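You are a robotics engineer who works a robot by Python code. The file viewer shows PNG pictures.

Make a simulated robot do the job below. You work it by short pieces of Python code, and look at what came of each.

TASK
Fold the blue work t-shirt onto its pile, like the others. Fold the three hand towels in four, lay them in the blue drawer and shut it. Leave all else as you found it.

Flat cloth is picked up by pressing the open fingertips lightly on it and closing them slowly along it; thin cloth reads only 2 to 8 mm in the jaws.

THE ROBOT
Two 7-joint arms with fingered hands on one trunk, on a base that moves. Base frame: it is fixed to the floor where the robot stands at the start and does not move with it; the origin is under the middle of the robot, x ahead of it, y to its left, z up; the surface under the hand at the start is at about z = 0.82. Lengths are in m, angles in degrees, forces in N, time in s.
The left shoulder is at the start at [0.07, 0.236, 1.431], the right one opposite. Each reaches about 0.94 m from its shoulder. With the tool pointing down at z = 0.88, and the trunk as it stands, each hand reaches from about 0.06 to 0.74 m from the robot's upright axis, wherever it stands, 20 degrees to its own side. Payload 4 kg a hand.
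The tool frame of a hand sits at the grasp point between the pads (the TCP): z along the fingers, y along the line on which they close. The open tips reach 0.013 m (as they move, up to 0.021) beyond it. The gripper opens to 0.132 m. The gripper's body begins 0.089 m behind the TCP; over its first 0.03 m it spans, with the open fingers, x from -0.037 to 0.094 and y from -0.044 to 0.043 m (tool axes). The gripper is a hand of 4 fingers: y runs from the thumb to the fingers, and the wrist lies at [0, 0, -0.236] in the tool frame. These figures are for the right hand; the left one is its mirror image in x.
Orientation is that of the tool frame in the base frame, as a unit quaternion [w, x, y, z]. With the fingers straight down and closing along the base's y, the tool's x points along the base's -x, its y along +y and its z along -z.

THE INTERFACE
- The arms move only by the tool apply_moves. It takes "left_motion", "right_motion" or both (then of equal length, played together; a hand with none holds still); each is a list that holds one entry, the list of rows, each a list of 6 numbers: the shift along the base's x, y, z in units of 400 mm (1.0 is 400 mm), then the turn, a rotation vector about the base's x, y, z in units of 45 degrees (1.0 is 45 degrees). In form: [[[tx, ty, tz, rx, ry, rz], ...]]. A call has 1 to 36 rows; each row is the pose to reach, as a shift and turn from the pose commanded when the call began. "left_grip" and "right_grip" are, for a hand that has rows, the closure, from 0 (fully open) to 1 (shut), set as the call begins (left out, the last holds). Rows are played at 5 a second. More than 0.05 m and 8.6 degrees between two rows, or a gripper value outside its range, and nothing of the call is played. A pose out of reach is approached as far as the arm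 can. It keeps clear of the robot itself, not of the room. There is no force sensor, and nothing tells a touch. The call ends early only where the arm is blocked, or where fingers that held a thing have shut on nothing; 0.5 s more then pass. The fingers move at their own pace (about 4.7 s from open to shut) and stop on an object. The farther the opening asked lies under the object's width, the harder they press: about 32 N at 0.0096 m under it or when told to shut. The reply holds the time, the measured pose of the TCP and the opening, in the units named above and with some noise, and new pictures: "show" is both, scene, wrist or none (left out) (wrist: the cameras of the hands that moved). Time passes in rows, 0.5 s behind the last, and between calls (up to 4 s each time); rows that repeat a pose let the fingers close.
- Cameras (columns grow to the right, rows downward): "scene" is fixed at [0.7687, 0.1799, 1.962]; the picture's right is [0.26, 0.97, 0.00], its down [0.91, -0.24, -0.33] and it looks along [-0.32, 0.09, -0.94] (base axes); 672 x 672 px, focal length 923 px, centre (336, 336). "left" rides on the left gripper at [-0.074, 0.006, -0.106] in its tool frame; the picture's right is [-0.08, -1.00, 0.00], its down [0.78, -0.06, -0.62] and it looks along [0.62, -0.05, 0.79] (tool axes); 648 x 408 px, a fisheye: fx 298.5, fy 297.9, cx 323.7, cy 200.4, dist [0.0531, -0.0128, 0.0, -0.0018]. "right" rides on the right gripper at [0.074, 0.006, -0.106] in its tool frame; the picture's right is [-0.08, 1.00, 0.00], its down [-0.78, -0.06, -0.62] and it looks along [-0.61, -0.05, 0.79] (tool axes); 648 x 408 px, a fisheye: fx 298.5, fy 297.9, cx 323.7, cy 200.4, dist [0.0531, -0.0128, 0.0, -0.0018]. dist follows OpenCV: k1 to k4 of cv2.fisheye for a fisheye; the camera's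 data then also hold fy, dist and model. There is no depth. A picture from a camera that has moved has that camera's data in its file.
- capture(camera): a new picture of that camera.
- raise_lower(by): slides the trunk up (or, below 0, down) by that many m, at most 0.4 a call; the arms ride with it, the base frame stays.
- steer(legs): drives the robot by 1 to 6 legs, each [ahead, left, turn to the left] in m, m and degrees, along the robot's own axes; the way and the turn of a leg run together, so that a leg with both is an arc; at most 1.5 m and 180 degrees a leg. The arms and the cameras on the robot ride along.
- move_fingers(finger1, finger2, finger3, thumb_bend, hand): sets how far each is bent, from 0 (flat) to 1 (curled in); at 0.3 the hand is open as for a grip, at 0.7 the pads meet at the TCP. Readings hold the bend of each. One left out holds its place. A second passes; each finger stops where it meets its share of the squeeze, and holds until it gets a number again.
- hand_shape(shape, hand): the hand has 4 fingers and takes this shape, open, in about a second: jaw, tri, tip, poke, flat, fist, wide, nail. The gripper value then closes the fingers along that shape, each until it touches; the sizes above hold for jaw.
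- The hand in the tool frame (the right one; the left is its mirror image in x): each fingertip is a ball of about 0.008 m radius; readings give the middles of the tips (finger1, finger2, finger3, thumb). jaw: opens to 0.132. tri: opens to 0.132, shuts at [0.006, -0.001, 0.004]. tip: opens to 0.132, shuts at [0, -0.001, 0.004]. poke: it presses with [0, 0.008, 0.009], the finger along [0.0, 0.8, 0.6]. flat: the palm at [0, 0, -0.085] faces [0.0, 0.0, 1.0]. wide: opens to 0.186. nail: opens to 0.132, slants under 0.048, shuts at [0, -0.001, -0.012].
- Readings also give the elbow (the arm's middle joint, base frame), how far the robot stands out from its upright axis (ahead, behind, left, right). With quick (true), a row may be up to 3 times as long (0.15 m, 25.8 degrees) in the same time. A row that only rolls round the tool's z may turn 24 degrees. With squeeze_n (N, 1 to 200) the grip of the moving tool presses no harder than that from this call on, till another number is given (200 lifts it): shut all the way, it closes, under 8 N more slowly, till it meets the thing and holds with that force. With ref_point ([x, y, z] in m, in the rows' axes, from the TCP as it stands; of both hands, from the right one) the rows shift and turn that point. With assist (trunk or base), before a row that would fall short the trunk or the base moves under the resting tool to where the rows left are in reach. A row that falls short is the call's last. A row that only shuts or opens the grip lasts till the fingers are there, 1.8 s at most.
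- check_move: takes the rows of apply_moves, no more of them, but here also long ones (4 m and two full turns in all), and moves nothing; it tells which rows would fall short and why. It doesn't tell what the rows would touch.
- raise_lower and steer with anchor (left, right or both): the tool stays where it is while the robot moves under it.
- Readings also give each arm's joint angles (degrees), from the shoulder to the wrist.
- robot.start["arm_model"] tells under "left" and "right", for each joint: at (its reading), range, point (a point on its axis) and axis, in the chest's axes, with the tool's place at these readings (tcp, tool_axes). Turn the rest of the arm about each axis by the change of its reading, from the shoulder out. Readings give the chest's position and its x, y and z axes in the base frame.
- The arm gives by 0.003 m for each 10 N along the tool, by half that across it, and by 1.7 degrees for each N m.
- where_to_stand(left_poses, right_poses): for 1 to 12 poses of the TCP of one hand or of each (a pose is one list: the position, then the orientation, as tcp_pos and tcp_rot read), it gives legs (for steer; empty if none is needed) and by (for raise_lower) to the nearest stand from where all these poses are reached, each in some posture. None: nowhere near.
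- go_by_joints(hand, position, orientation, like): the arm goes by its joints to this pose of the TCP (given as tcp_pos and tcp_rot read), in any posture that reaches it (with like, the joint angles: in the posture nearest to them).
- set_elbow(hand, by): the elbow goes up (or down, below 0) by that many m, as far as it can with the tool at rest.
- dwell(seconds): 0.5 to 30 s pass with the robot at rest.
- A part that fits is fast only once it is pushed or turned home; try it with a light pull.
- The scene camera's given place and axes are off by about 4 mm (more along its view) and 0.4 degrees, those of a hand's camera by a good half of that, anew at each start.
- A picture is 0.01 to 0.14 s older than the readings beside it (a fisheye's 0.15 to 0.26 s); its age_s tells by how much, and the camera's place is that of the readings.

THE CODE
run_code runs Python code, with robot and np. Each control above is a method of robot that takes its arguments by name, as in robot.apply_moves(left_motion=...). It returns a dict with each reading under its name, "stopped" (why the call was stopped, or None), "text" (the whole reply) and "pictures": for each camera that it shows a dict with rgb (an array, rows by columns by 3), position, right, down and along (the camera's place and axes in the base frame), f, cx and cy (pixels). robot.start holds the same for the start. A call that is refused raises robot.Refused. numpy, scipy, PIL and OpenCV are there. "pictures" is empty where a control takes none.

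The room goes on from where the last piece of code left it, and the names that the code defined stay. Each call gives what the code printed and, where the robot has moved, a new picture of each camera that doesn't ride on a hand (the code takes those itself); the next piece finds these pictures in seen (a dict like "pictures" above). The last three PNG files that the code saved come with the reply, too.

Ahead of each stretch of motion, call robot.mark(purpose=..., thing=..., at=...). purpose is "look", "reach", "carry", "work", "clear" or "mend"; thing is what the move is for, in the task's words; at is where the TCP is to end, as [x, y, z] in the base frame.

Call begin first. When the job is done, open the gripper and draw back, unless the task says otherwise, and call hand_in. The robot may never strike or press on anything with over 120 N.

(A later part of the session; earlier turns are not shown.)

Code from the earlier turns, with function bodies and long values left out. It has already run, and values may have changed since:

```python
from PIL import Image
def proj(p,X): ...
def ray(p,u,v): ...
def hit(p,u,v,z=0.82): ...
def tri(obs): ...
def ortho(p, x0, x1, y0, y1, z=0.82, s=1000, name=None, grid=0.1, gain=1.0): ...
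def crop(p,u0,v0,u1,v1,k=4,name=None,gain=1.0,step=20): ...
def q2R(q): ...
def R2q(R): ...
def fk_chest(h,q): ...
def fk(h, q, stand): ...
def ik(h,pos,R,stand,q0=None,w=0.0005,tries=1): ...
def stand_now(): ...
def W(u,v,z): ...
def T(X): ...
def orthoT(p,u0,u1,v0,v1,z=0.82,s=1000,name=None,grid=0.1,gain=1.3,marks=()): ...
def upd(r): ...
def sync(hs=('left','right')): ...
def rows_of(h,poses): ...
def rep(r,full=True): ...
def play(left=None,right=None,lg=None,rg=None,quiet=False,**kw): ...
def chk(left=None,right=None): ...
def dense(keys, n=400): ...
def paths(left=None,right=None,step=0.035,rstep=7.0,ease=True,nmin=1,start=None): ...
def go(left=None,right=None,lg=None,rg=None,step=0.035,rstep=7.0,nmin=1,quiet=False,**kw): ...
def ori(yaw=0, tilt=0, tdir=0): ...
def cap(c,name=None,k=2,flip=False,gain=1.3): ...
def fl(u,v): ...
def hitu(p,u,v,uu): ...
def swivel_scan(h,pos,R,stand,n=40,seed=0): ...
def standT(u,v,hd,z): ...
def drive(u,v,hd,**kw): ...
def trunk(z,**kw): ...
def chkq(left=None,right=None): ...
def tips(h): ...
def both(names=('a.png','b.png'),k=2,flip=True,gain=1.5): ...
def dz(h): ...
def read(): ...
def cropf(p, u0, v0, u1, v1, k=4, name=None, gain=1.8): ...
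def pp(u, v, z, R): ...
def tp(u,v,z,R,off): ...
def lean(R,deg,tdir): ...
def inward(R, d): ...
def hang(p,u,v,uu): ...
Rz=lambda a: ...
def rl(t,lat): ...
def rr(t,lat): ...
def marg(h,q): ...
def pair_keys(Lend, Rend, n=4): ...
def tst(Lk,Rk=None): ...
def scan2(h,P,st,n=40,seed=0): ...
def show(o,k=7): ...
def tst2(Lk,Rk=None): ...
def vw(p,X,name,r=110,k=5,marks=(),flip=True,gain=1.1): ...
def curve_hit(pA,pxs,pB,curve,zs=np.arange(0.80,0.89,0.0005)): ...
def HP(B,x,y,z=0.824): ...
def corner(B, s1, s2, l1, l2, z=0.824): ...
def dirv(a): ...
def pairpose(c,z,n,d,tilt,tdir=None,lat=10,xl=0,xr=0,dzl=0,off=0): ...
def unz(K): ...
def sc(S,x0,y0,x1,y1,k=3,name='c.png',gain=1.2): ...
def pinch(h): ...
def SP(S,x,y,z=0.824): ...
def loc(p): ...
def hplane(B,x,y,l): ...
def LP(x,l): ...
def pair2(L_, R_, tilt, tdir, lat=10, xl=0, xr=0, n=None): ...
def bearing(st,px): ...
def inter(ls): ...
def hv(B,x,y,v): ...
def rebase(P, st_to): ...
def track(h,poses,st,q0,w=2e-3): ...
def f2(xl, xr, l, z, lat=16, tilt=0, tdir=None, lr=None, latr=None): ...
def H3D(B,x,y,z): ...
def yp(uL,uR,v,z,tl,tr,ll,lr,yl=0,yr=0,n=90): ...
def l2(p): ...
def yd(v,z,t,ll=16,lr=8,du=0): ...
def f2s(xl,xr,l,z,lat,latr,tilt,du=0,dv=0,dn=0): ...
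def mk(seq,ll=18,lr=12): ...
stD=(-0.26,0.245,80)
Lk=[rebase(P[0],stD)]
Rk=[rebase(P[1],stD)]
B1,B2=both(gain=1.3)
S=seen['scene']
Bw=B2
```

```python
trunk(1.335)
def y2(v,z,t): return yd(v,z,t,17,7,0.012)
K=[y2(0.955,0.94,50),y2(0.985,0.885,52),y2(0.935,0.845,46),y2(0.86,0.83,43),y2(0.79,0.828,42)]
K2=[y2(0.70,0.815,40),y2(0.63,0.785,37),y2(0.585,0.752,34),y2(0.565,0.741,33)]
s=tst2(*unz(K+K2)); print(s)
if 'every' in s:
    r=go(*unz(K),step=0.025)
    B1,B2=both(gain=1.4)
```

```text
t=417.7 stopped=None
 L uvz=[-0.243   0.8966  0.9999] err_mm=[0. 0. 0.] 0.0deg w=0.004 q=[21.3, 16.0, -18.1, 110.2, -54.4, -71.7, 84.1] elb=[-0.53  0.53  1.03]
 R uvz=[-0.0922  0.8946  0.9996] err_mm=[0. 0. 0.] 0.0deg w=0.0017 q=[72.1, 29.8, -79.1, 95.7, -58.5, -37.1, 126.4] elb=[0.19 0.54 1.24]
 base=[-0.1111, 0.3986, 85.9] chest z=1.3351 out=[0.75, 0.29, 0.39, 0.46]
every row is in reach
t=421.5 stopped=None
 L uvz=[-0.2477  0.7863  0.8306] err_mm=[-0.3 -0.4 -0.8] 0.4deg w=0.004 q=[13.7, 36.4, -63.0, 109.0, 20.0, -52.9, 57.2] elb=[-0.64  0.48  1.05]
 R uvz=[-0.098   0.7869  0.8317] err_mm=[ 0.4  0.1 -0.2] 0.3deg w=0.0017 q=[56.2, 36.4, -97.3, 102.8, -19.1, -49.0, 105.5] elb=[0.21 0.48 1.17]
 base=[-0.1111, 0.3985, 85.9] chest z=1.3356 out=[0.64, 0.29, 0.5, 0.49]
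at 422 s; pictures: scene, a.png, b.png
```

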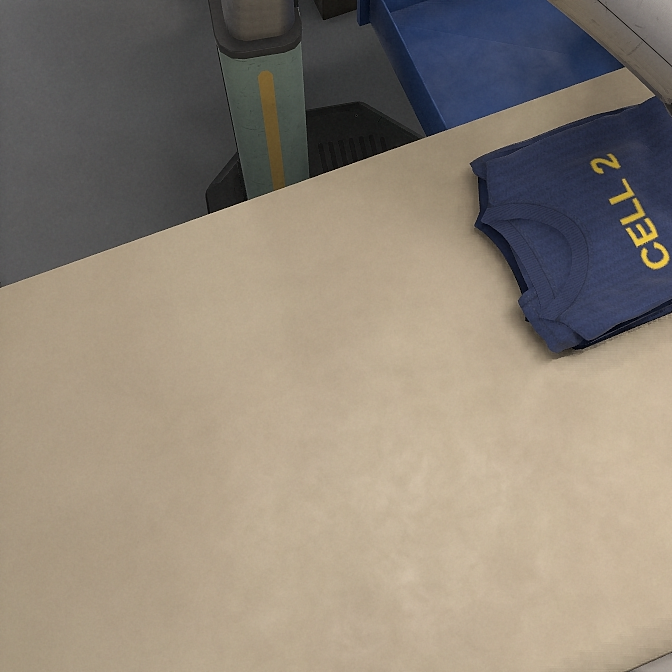

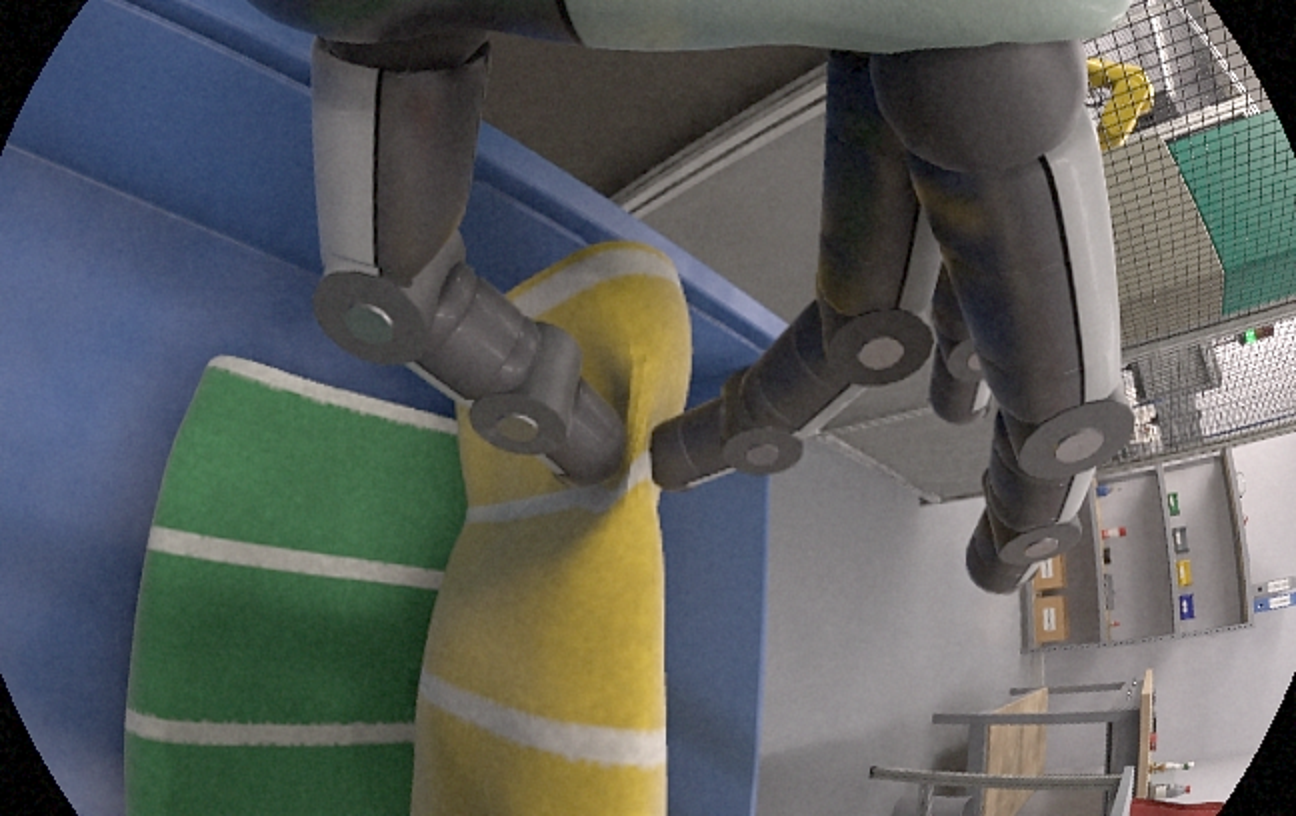

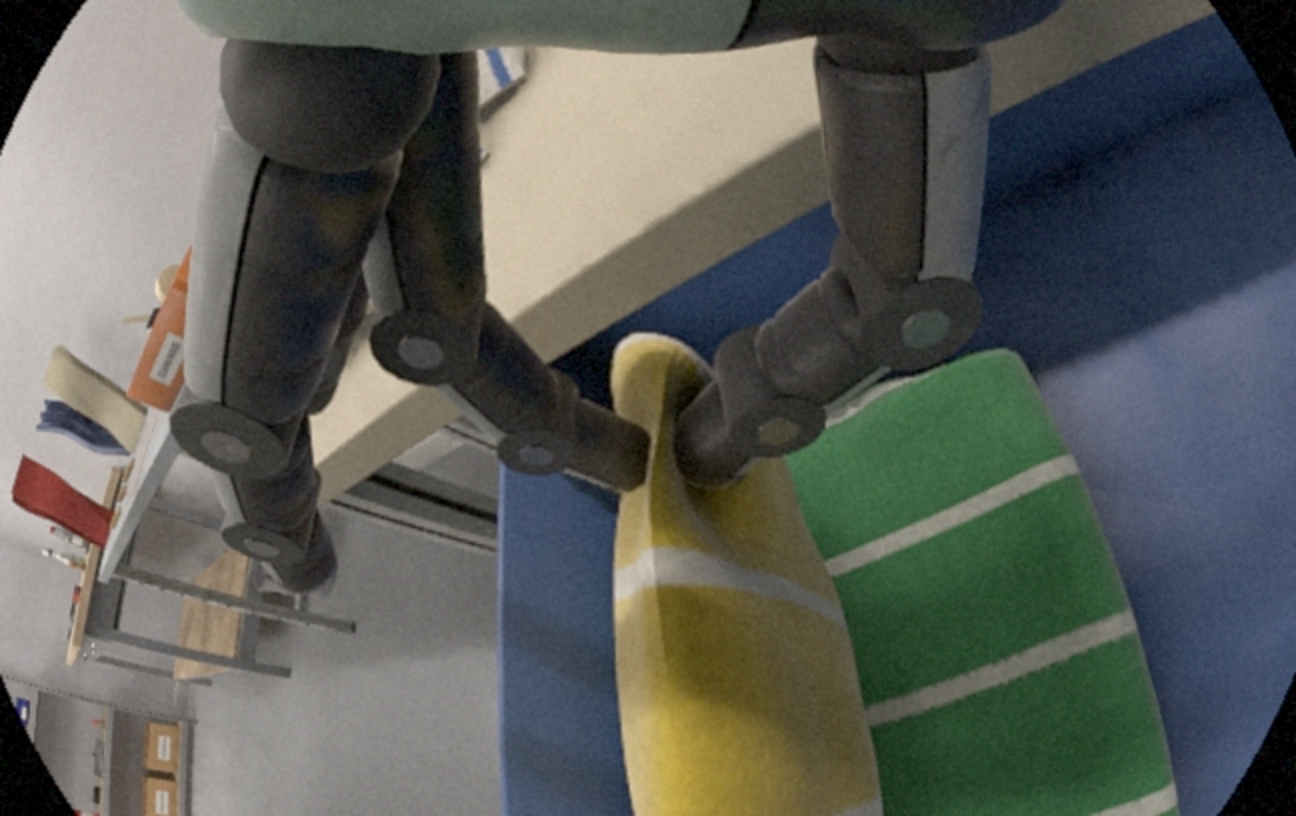

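```python
r=go(*unz([y2(0.70,0.816,40),y2(0.635,0.792,37),y2(0.60,0.765,35)]),step=0.022)
B1,B2=both(gain=1.4)
```

```text
t=424.7 stopped=None
 L uvz=[-0.2471  0.5968  0.7679] err_mm=[ 0.4 -0.3 -0.9] 0.2deg w=0.004 q=[0.6, 33.7, -81.0, 112.9, 53.3, -48.3, 38.0] elb=[-0.64  0.4   1.03]
 R uvz=[-0.0982  0.5974  0.7695] err_mm=[0.2 0.1 0.3] 0.2deg w=0.0017 q=[48.2, 43.2, -116.9, 117.3, 10.4, -59.1, 90.1] elb=[0.24 0.42 1.14]
 base=[-0.1111, 0.3985, 85.9] chest z=1.3355 out=[0.46, 0.29, 0.47, 0.53]
at 425 s; pictures: scene, a.png, b.png
```

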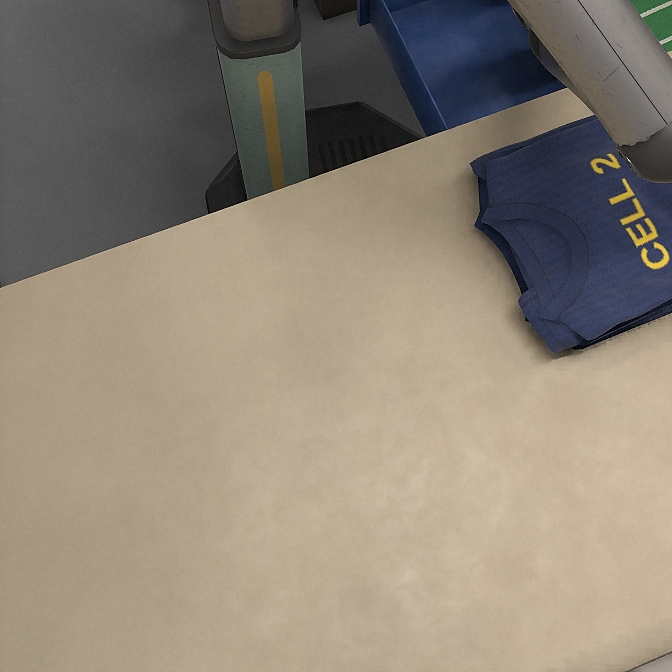

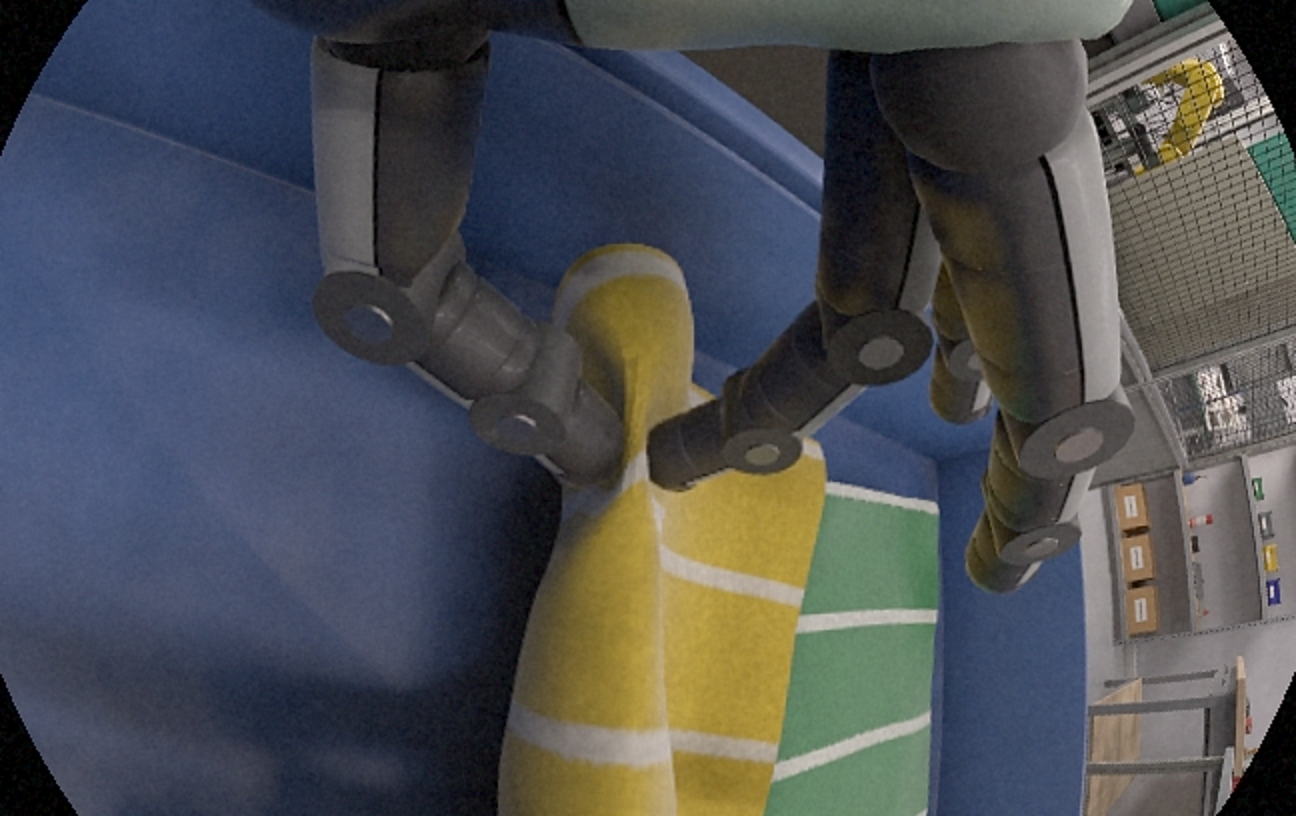

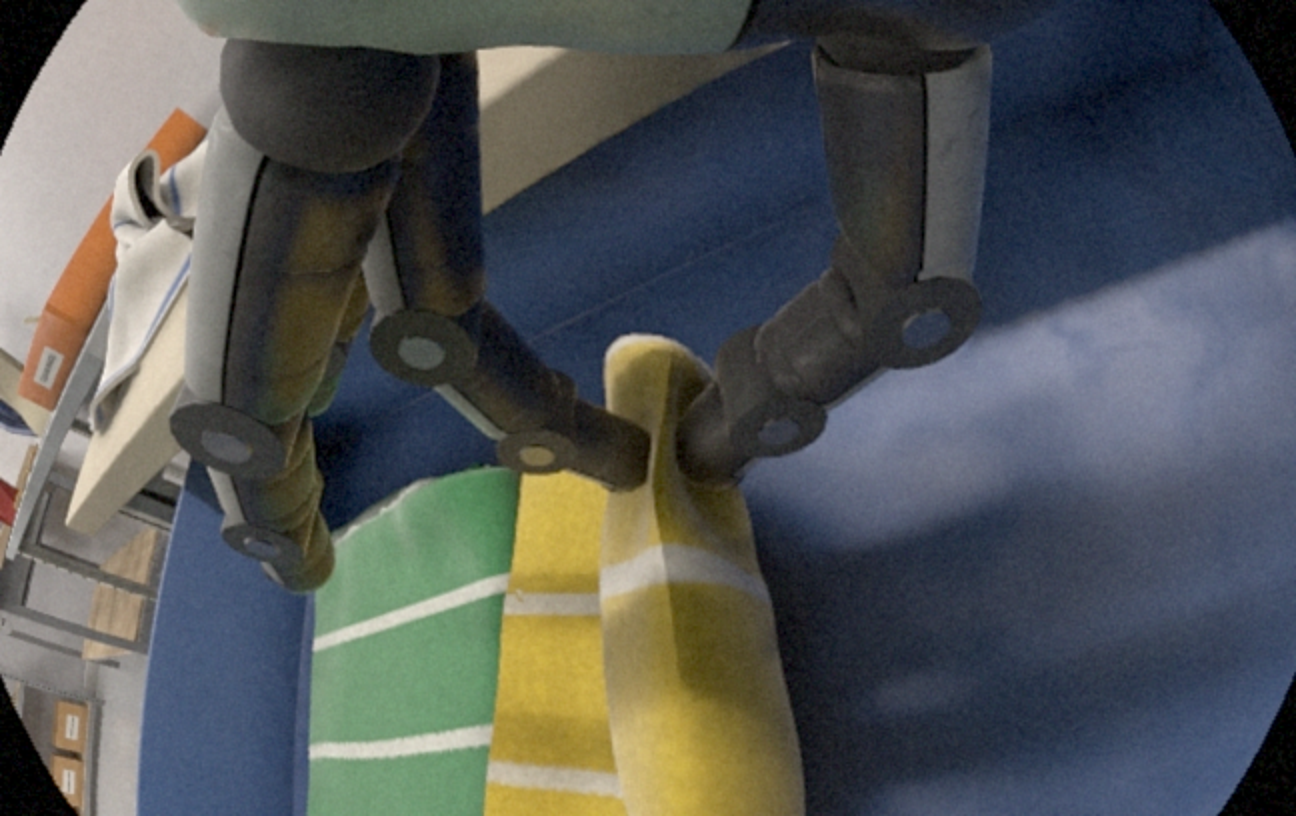

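```python
for z in (0.70,0.715): print(z,H3D(B1,826,470,z),H3D(B1,775,770,z),H3D(B2,520,480,z),H3D(B2,488,780,z))
print('green far',H3D(B1,938,508,0.705),H3D(B2,310,750,0.705))
r=go(*unz([y2(0.575,0.748,34),y2(0.562,0.741,33)]),step=0.015)
B1,B2=both(gain=1.4)
```

```text
0.7 [-0.287  0.751  0.7  ] [-0.153  0.72   0.7  ] [-0.05   0.697  0.7  ] [-0.17   0.715  0.7  ]
0.715 [-0.28   0.73   0.715] [-0.157  0.703  0.715] [-0.06   0.684  0.715] [-0.169  0.699  0.715]
green far [-0.285  0.858  0.705] [-0.163  0.841  0.705]
t=426.0 stopped=None
 L uvz=[-0.247   0.5591  0.7442] err_mm=[ 0.4 -0.1 -0.7] 0.3deg w=0.004 q=[-1.9, 32.3, -83.5, 110.1, 55.4, -46.1, 38.9] elb=[-0.63  0.39  1.02]
 R uvz=[-0.0976  0.5592  0.7452] err_mm=[ 0.8 -0.3 -0.1] 0.3deg w=0.0017 q=[46.5, 42.3, -122.5, 116.3, 18.3, -58.7, 86.6] elb=[0.23 0.42 1.13]
 base=[-0.1111, 0.3985, 85.9] chest z=1.335 out=[0.43, 0.29, 0.46, 0.53]
at 426 s; pictures: scene, a.png, b.png
```

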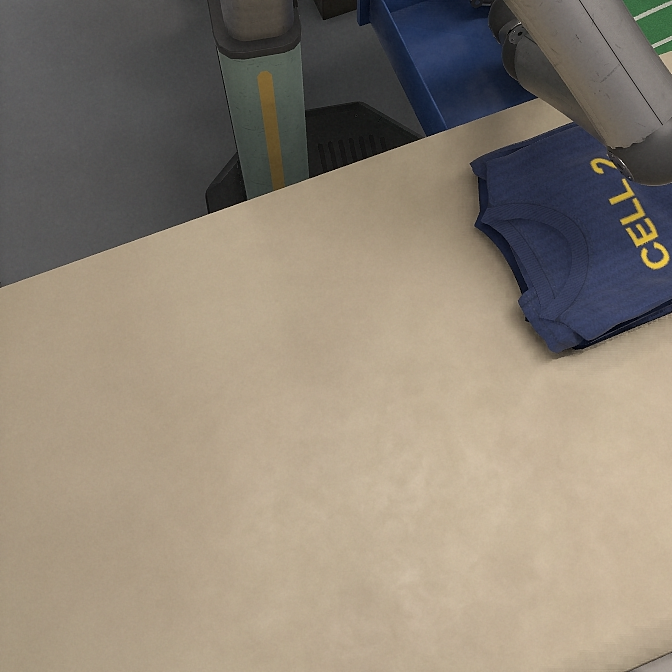

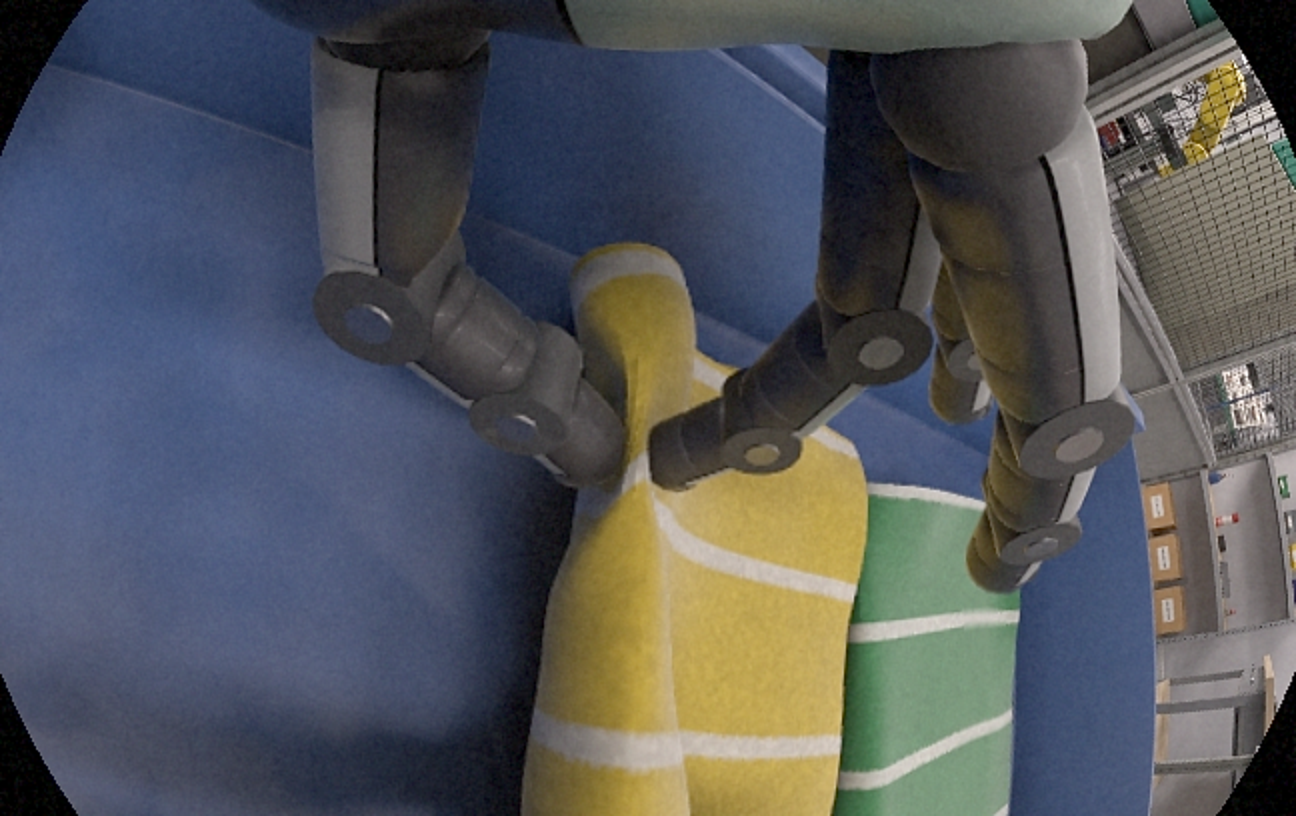

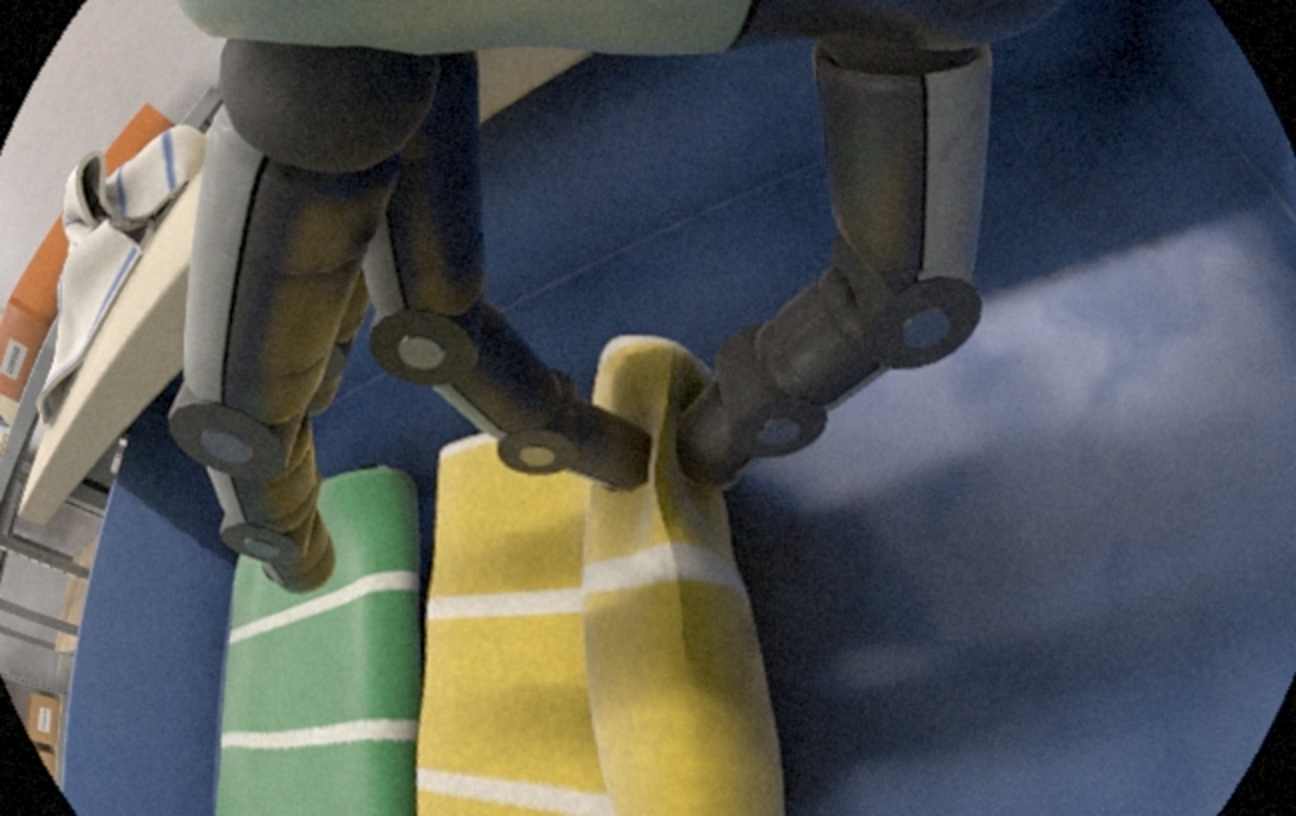

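```python
robot.mark(purpose='clear',thing='yellow hand towel',at=[float(x) for x in y2(0.60,0.90,33)[0][0]])
vs=[0.561,0.559,0.556,0.552,0.548,0.544,0.541,0.539]
zs=np.linspace(0.741,0.746,8)
Ks=[y2(v,z,33) for v,z in zip(vs,zs)]
K=[y2(0.533,0.79,33),y2(0.575,0.87,33)]
print(tst2(*unz(Ks[-1:]+K)))
r=play(*unz(Ks),lg=0.6,rg=0.6)
B1,B2=both(gain=1.4)
```

```text
every row is in reach
t=428.8 stopped=None
 L uvz=[-0.2466  0.5359  0.7489] err_mm=[ 0.9 -0.3 -1. ] 0.3deg w=0.0545 q=[-4.2, 31.3, -85.1, 111.0, 60.3, -44.6, 34.7] elb=[-0.63  0.37  1.02]
 R uvz=[-0.0987  0.5362  0.7509] err_mm=[-0.3 -0.4  0.6] 0.3deg w=0.0535 q=[43.6, 43.2, -124.1, 118.6, 27.7, -59.7, 78.1] elb=[0.24 0.4  1.13]
 base=[-0.1111, 0.3985, 85.9] chest z=1.3354 out=[0.41, 0.29, 0.46, 0.53]
at 429 s; pictures: scene, a.png, b.png
```

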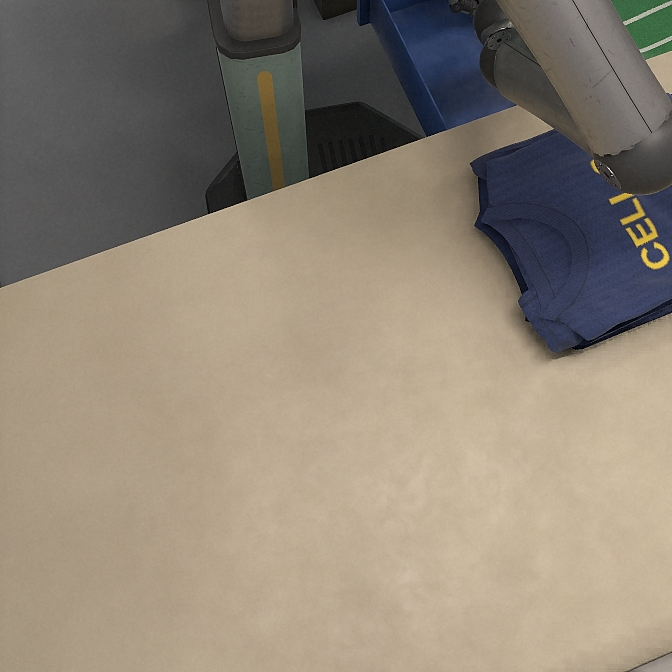

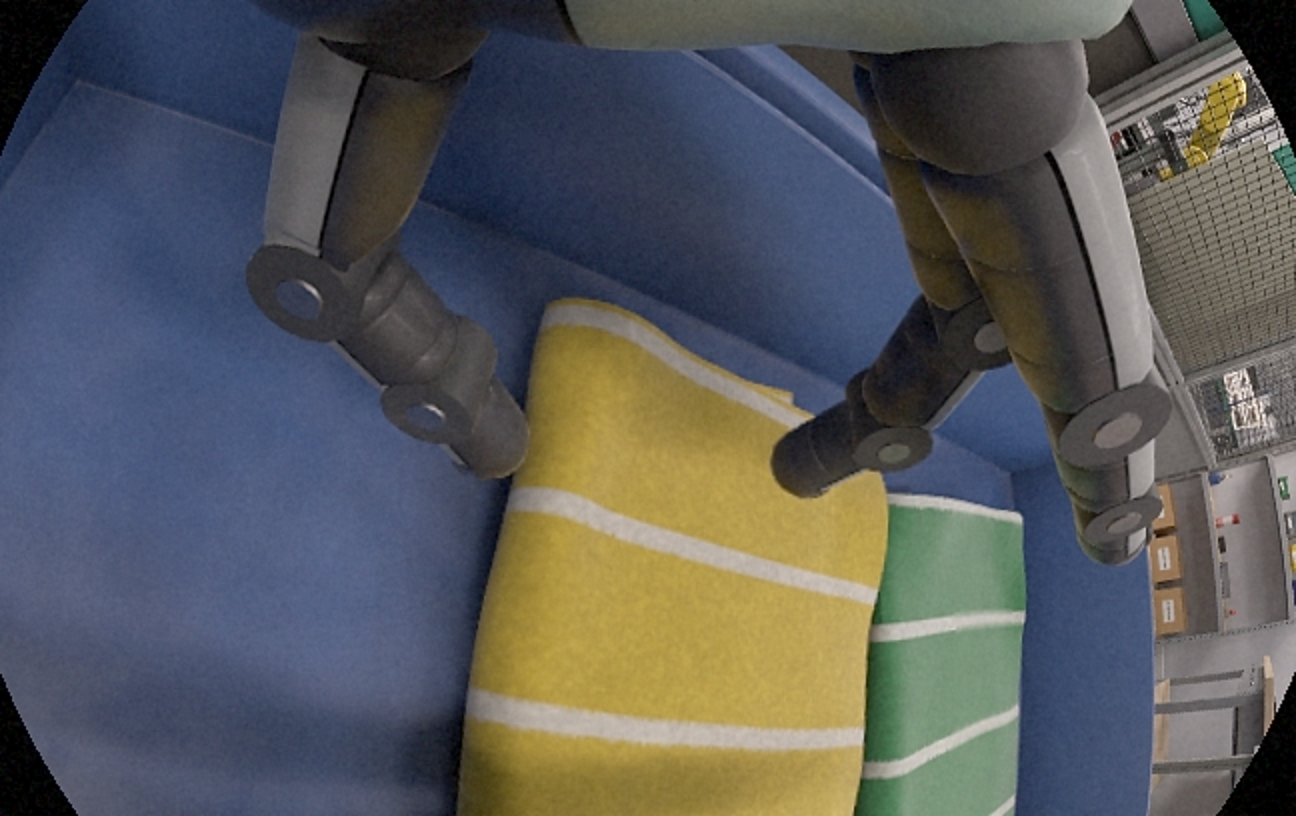

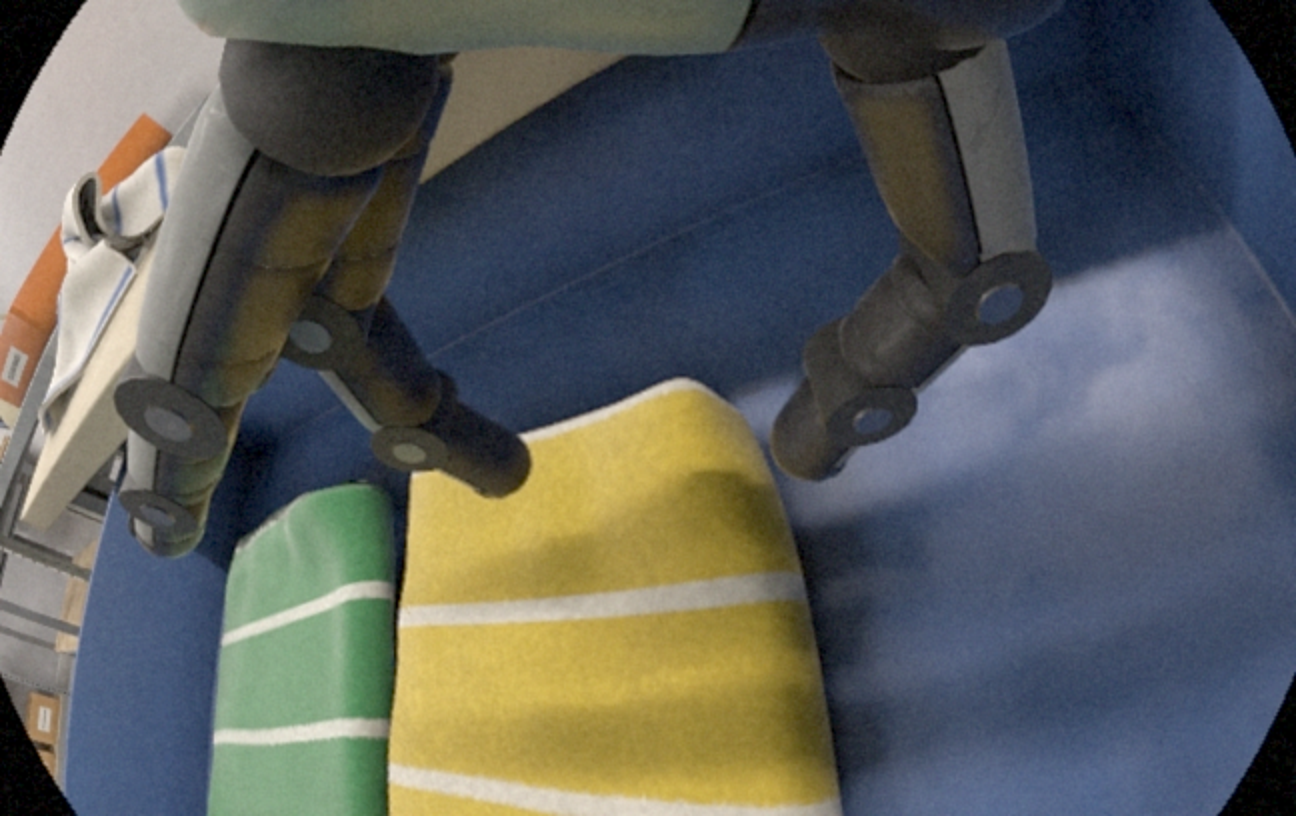

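```python
K=[y2(0.538,0.79,33),y2(0.58,0.86,33),y2(0.66,0.915,33)]
s=tst2(*unz(K)); print(s)
if 'every' in s:
    r=go(*unz(K))
    B1,B2=both(gain=1.4)
    I1=orthoT(B1,-0.36,0.04,0.33,0.93,z=0.705,s=1200,grid=0.05,gain=1.4); I2=orthoT(B2,-0.36,0.04,0.33,0.93,z=0.705,s=1200,grid=0.05,gain=1.4)
    I=Image.new('RGB',(I1.width,I1.height*2)); I.paste(I1,(0,0)); I.paste(I2,(0,I1.height)); I.save('c.png')
```

```text
every row is in reach
t=431.2 stopped=None
 L uvz=[-0.2471  0.6563  0.918 ] err_mm=[ 0.3 -0.9 -0.9] 0.2deg w=0.0545 q=[-14.1, 9.5, -48.1, 134.0, 72.2, -65.4, -25.3] elb=[-0.52  0.31  1.  ]
 R uvz=[-0.0992  0.6575  0.9195] err_mm=[-0.8 -0.1  0.2] 0.2deg w=0.0535 q=[52.5, 39.8, -78.5, 129.5, -74.9, -56.3, 149.5] elb=[0.23 0.46 1.17]
 base=[-0.1111, 0.3985, 85.9] chest z=1.3357 out=[0.53, 0.29, 0.35, 0.51]
at 431 s; pictures: scene, a.png, b.png, c.png
```

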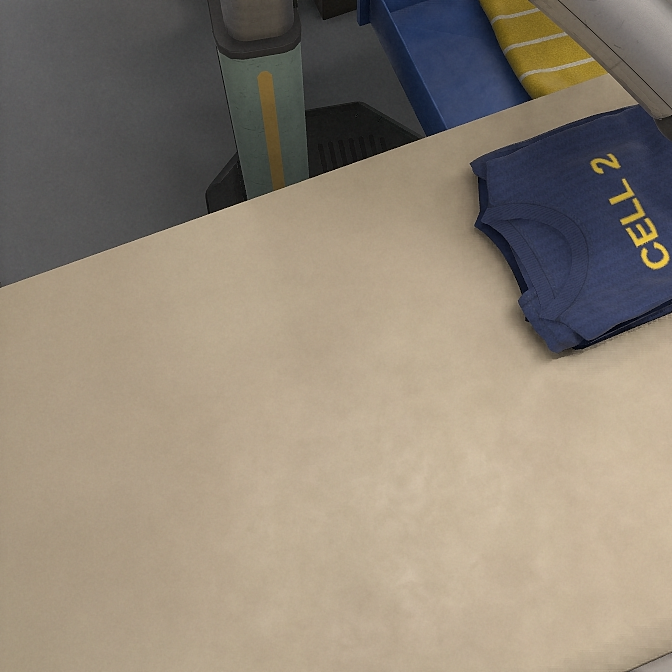

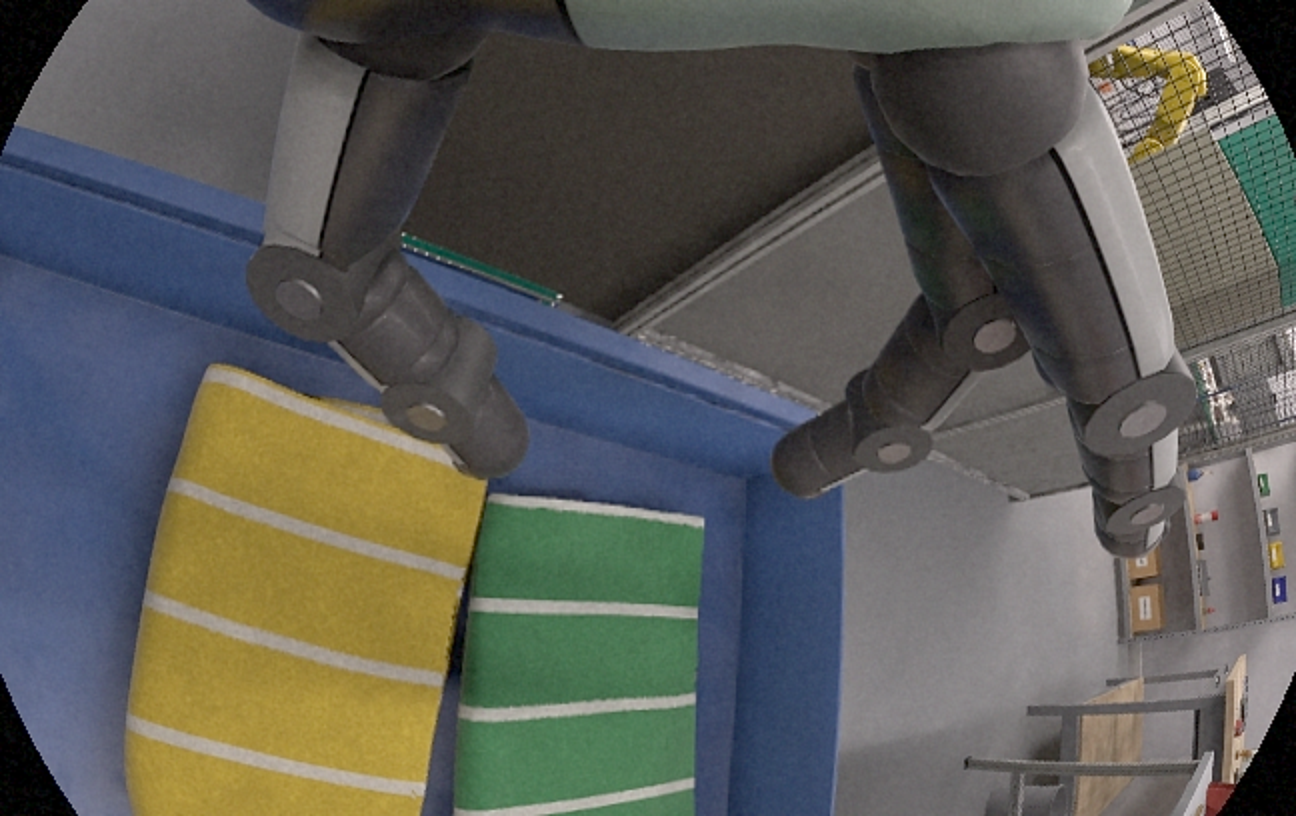

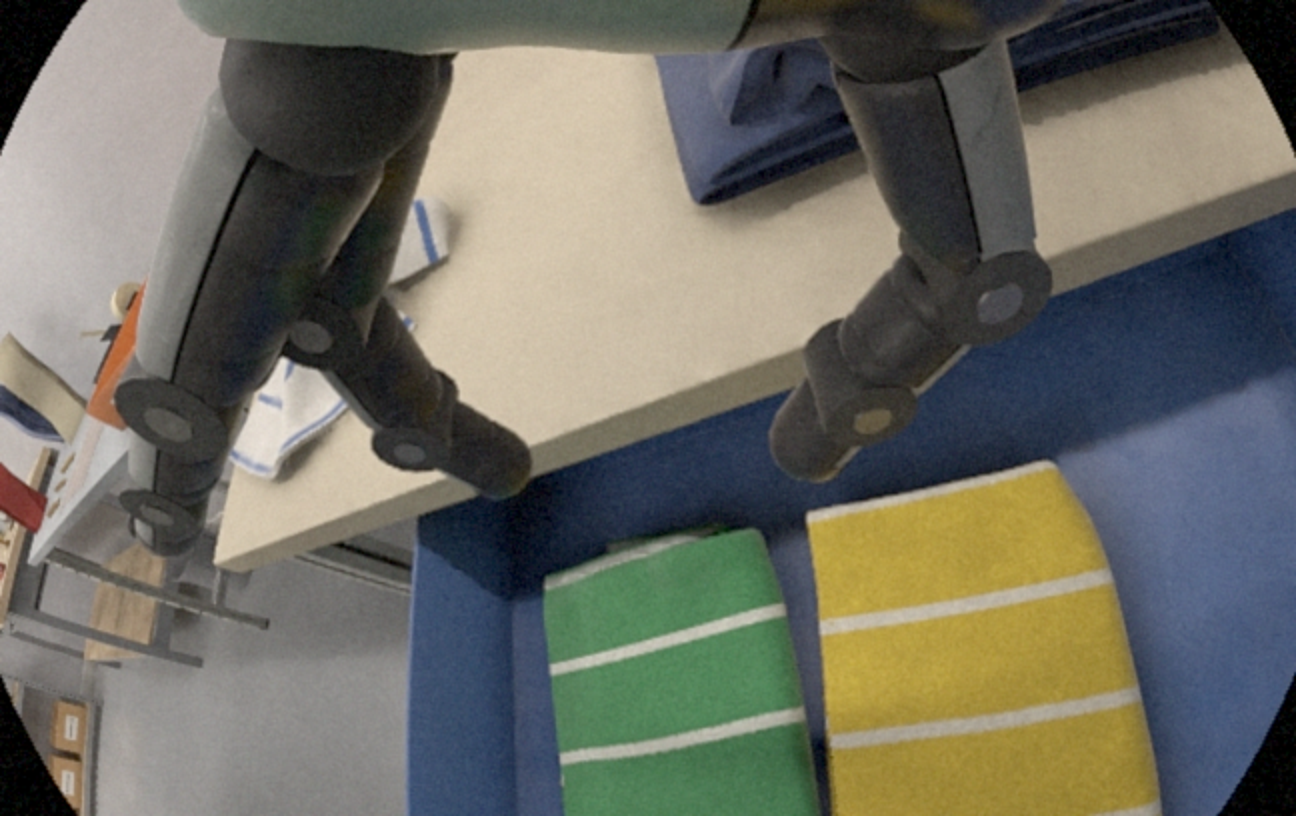

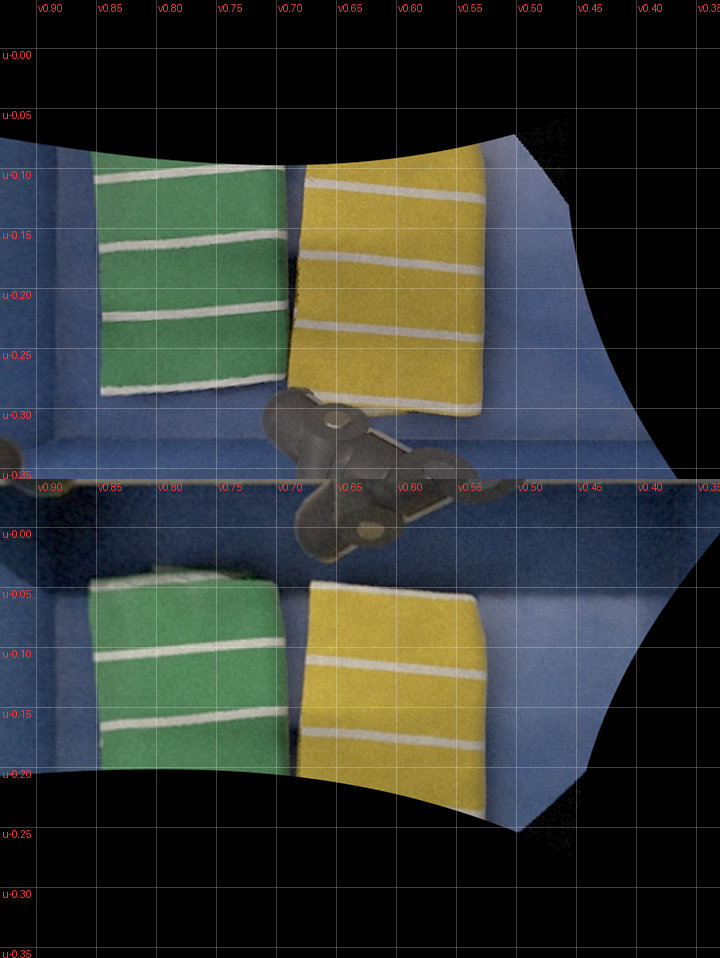

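```python
cands={k:v for k,v in globals().items() if isinstance(v,dict) and 'rgb' in v and 'position' in v}
for k,v in cands.items():
    try:
        q=proj(v,W(0.1,1.0,0.83)); 
        if 0<q[0]<v['rgb'].shape[1] and 0<q[1]<v['rgb'].shape[0]: print(k,T(v['position']).round(2),np.round(q))
    except Exception as e: pass
I1=orthoT(Bw,-0.05,0.35,0.75,1.2,z=0.825,s=1500,grid=0.05,gain=1.1); I2=orthoT(B2,-0.05,0.35,0.75,1.2,z=0.825,s=1500,grid=0.05,gain=1.1)
I=Image.new('RGB',(I1.width*2,I1.height)); I.paste(I1,(0,0)); I.paste(I2,(I1.width,0)); I.save('c.png')
```

```text
L [0.38 0.32 1.09] [  3. 241.]
A1 [0.16 0.43 1.05] [223. 194.]
A2 [-0.2   0.46  1.05] [347. 290.]
B2 [-0.16  0.6   1.02] [492. 212.]
H1 [-0.18  0.47  0.99] [218. 166.]
H2 [-0.17  0.48  0.77] [193. 206.]
H3 [-0.45  0.53  0.76] [216. 122.]
H4 [-0.04  0.5   1.08] [96. 54.]
Bw [-0.15  0.83  1.16] [300. 222.]
at 431 s; pictures: c.png
```

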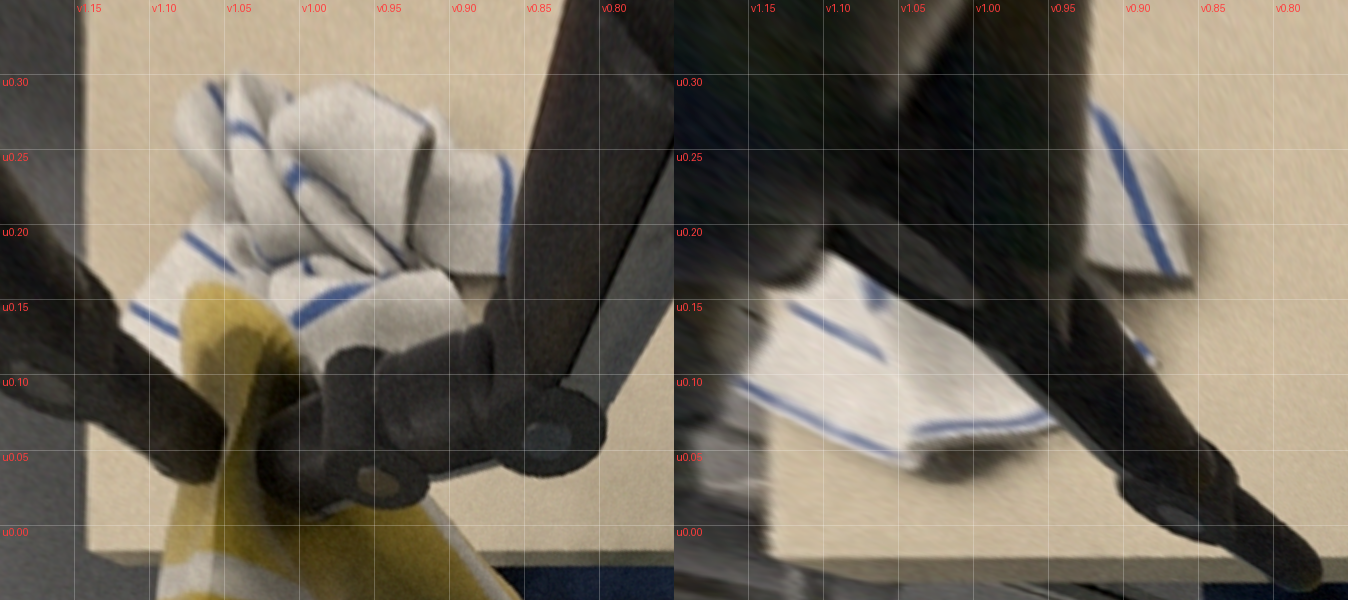

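```python
ims=[]
for k in ('A1','A2','H1','H4'):
    vw(globals()[k],(0.12,1.0,0.84),'t.png',r=65,k=5,flip=True,gain=1.2); ims.append(Image.open('t.png').copy())
w,h=ims[0].size
I=Image.new('RGB',(2*w,2*h))
for i,m in enumerate(ims): I.paste(m,((i%2)*w,(i//2)*h))
I.save('c.png')
import os; os.remove('t.png')
```

```text
at 431 s; pictures: c.png
```

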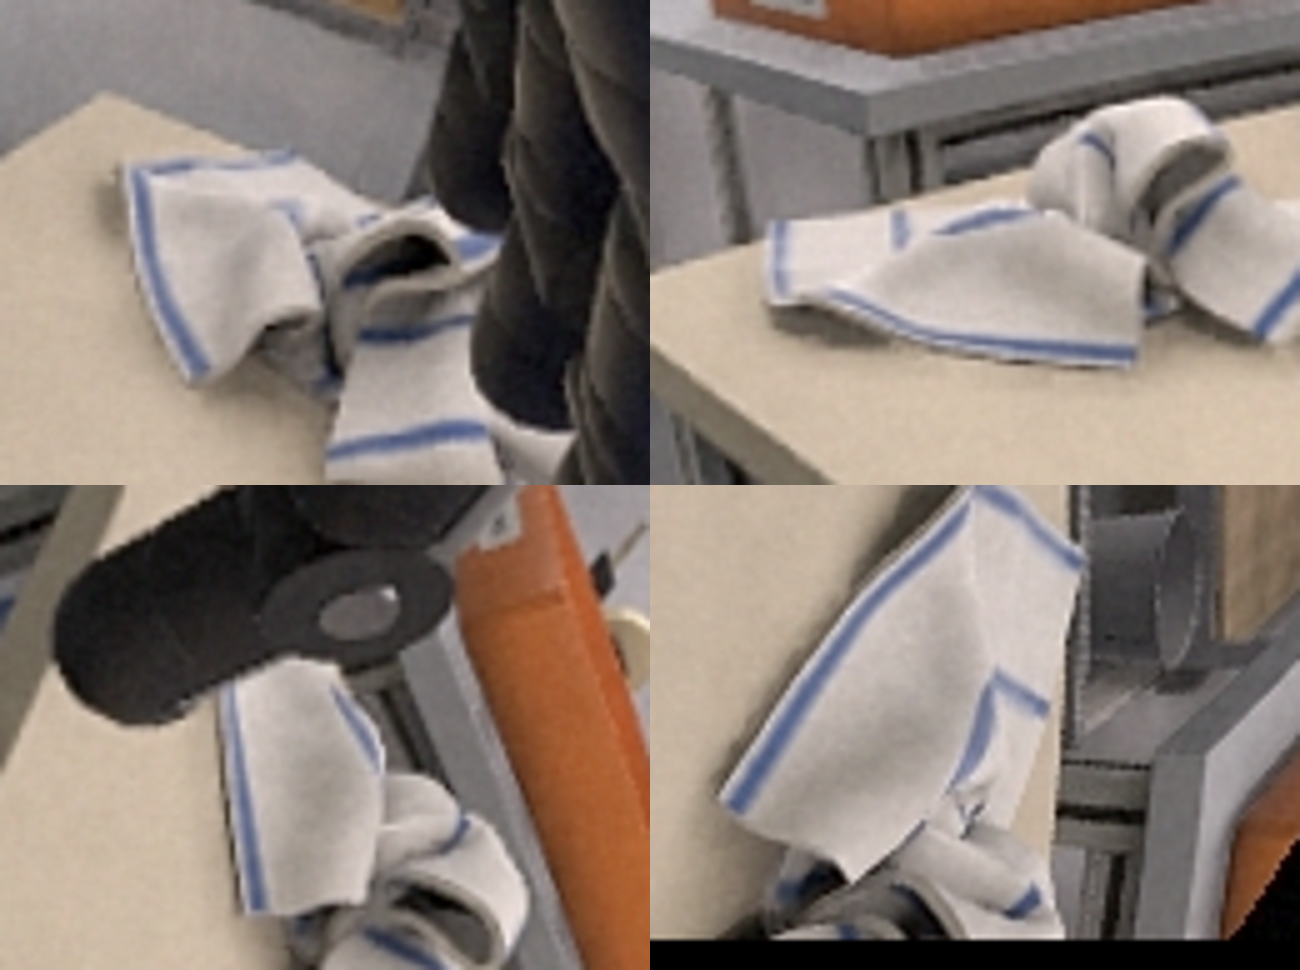

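```python
stW=(-0.43,1.0,0)
def wp(pL,pR,zl,zr,nl,nr,tl,tr,ll=12,lr=12):
    Rl=lean(lean(ori(nl-90),ll,nl-90),tl,nl); Rr=lean(lean(ori(nr-90),lr,nr+90),tr,nr)
    return pp(pL[0],pL[1],zl,Rl),pp(pR[0],pR[1],zr,Rr)
robot.mark(purpose='reach',thing='white hand towel',at=[float(x) for x in W(0.10,1.11,0.83)])
trunk(1.46)
PL,PR=wp((0.06,1.10),(0.07,0.91),0.98,0.98,-15,15,12,12)
s=tst2([rebase(PL,stW)],[rebase(PR,stW)]); print(s, T(rebase(PL,stW)[0]),T(rebase(PR,stW)[0]))
if 'every' in s:
    r=go([rebase(PL,stW)],[rebase(PR,stW)],lg=0.70,rg=0.70,squeeze_n=14)
```

```text
t=433.2 stopped=None
 L uvz=[-0.2467  0.6567  1.0421] err_mm=[0. 0. 0.] 0.0deg w=0.0545 q=[-14.3, 9.6, -48.0, 134.1, 71.4, -65.4, -24.4] elb=[-0.52  0.31  1.12]
 R uvz=[-0.0986  0.6579  1.0432] err_mm=[0. 0. 0.] 0.0deg w=0.0535 q=[52.5, 39.9, -78.5, 129.5, -74.9, -56.3, 149.5] elb=[0.23 0.46 1.29]
 base=[-0.1111, 0.3985, 85.9] chest z=1.4596 out=[0.53, 0.29, 0.35, 0.51]
every row is in reach [-0.26326704  0.74921725  0.98478386] [-0.07231503  0.72262942  0.98478386]
t=434.9 stopped=None
 L uvz=[-0.2631  0.7491  0.9848] err_mm=[ 0.2 -0.1  0. ] 0.3deg w=0.0386 q=[3.4, -4.9, -15.6, 107.6, 39.8, -102.7, -39.2] elb=[-0.43  0.41  1.12]
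 R uvz=[-0.0726  0.722   0.9857] err_mm=[-0.3 -0.7  0.9] 0.4deg w=0.0399 q=[54.7, 37.1, -73.7, 101.4, -69.9, -26.6, 124.9] elb=[0.22 0.48 1.3 ]
 base=[-0.1111, 0.3986, 85.9] chest z=1.4594 out=[0.61, 0.29, 0.3, 0.5]
at 435 s; pictures: scene
```

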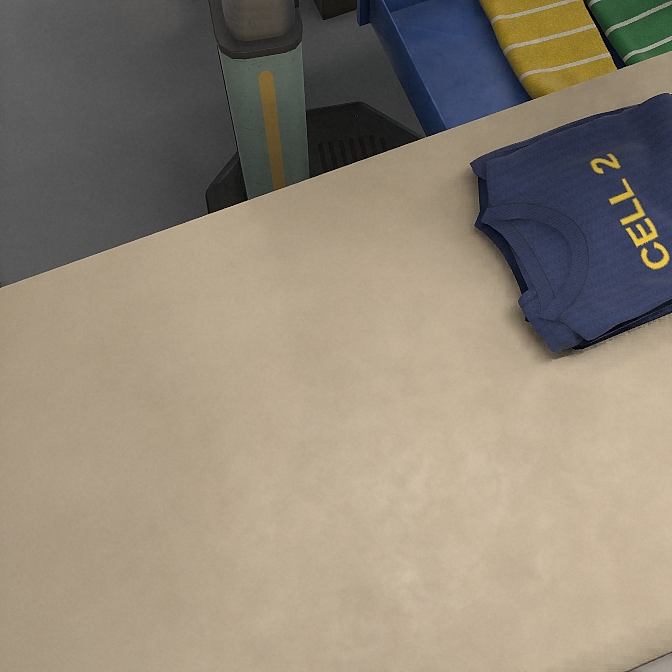

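```python
B1o=B1
B1,B2=both(gain=1.4)
I1=orthoT(B1,-1.5,0.0,0.0,2.0,z=0.0,s=350,grid=0.2,gain=1.6); I2=orthoT(B1o,-1.5,0.0,0.0,2.0,z=0.0,s=350,grid=0.2,gain=1.6)
I=Image.new('RGB',(I1.width*2,I1.height)); I.paste(I1,(0,0)); I.paste(I2,(I1.width,0)); I.save('c.png')
S=seen['scene']; print(SP(S,322,18,0.0),SP(S,357,8,0.0),SP(S,313,0,0.0))
```

```text
[-0.8628012   0.45800414] [-0.8581546   0.55285282] [-0.92340496  0.45697138]
at 435 s; pictures: a.png, b.png, c.png
```

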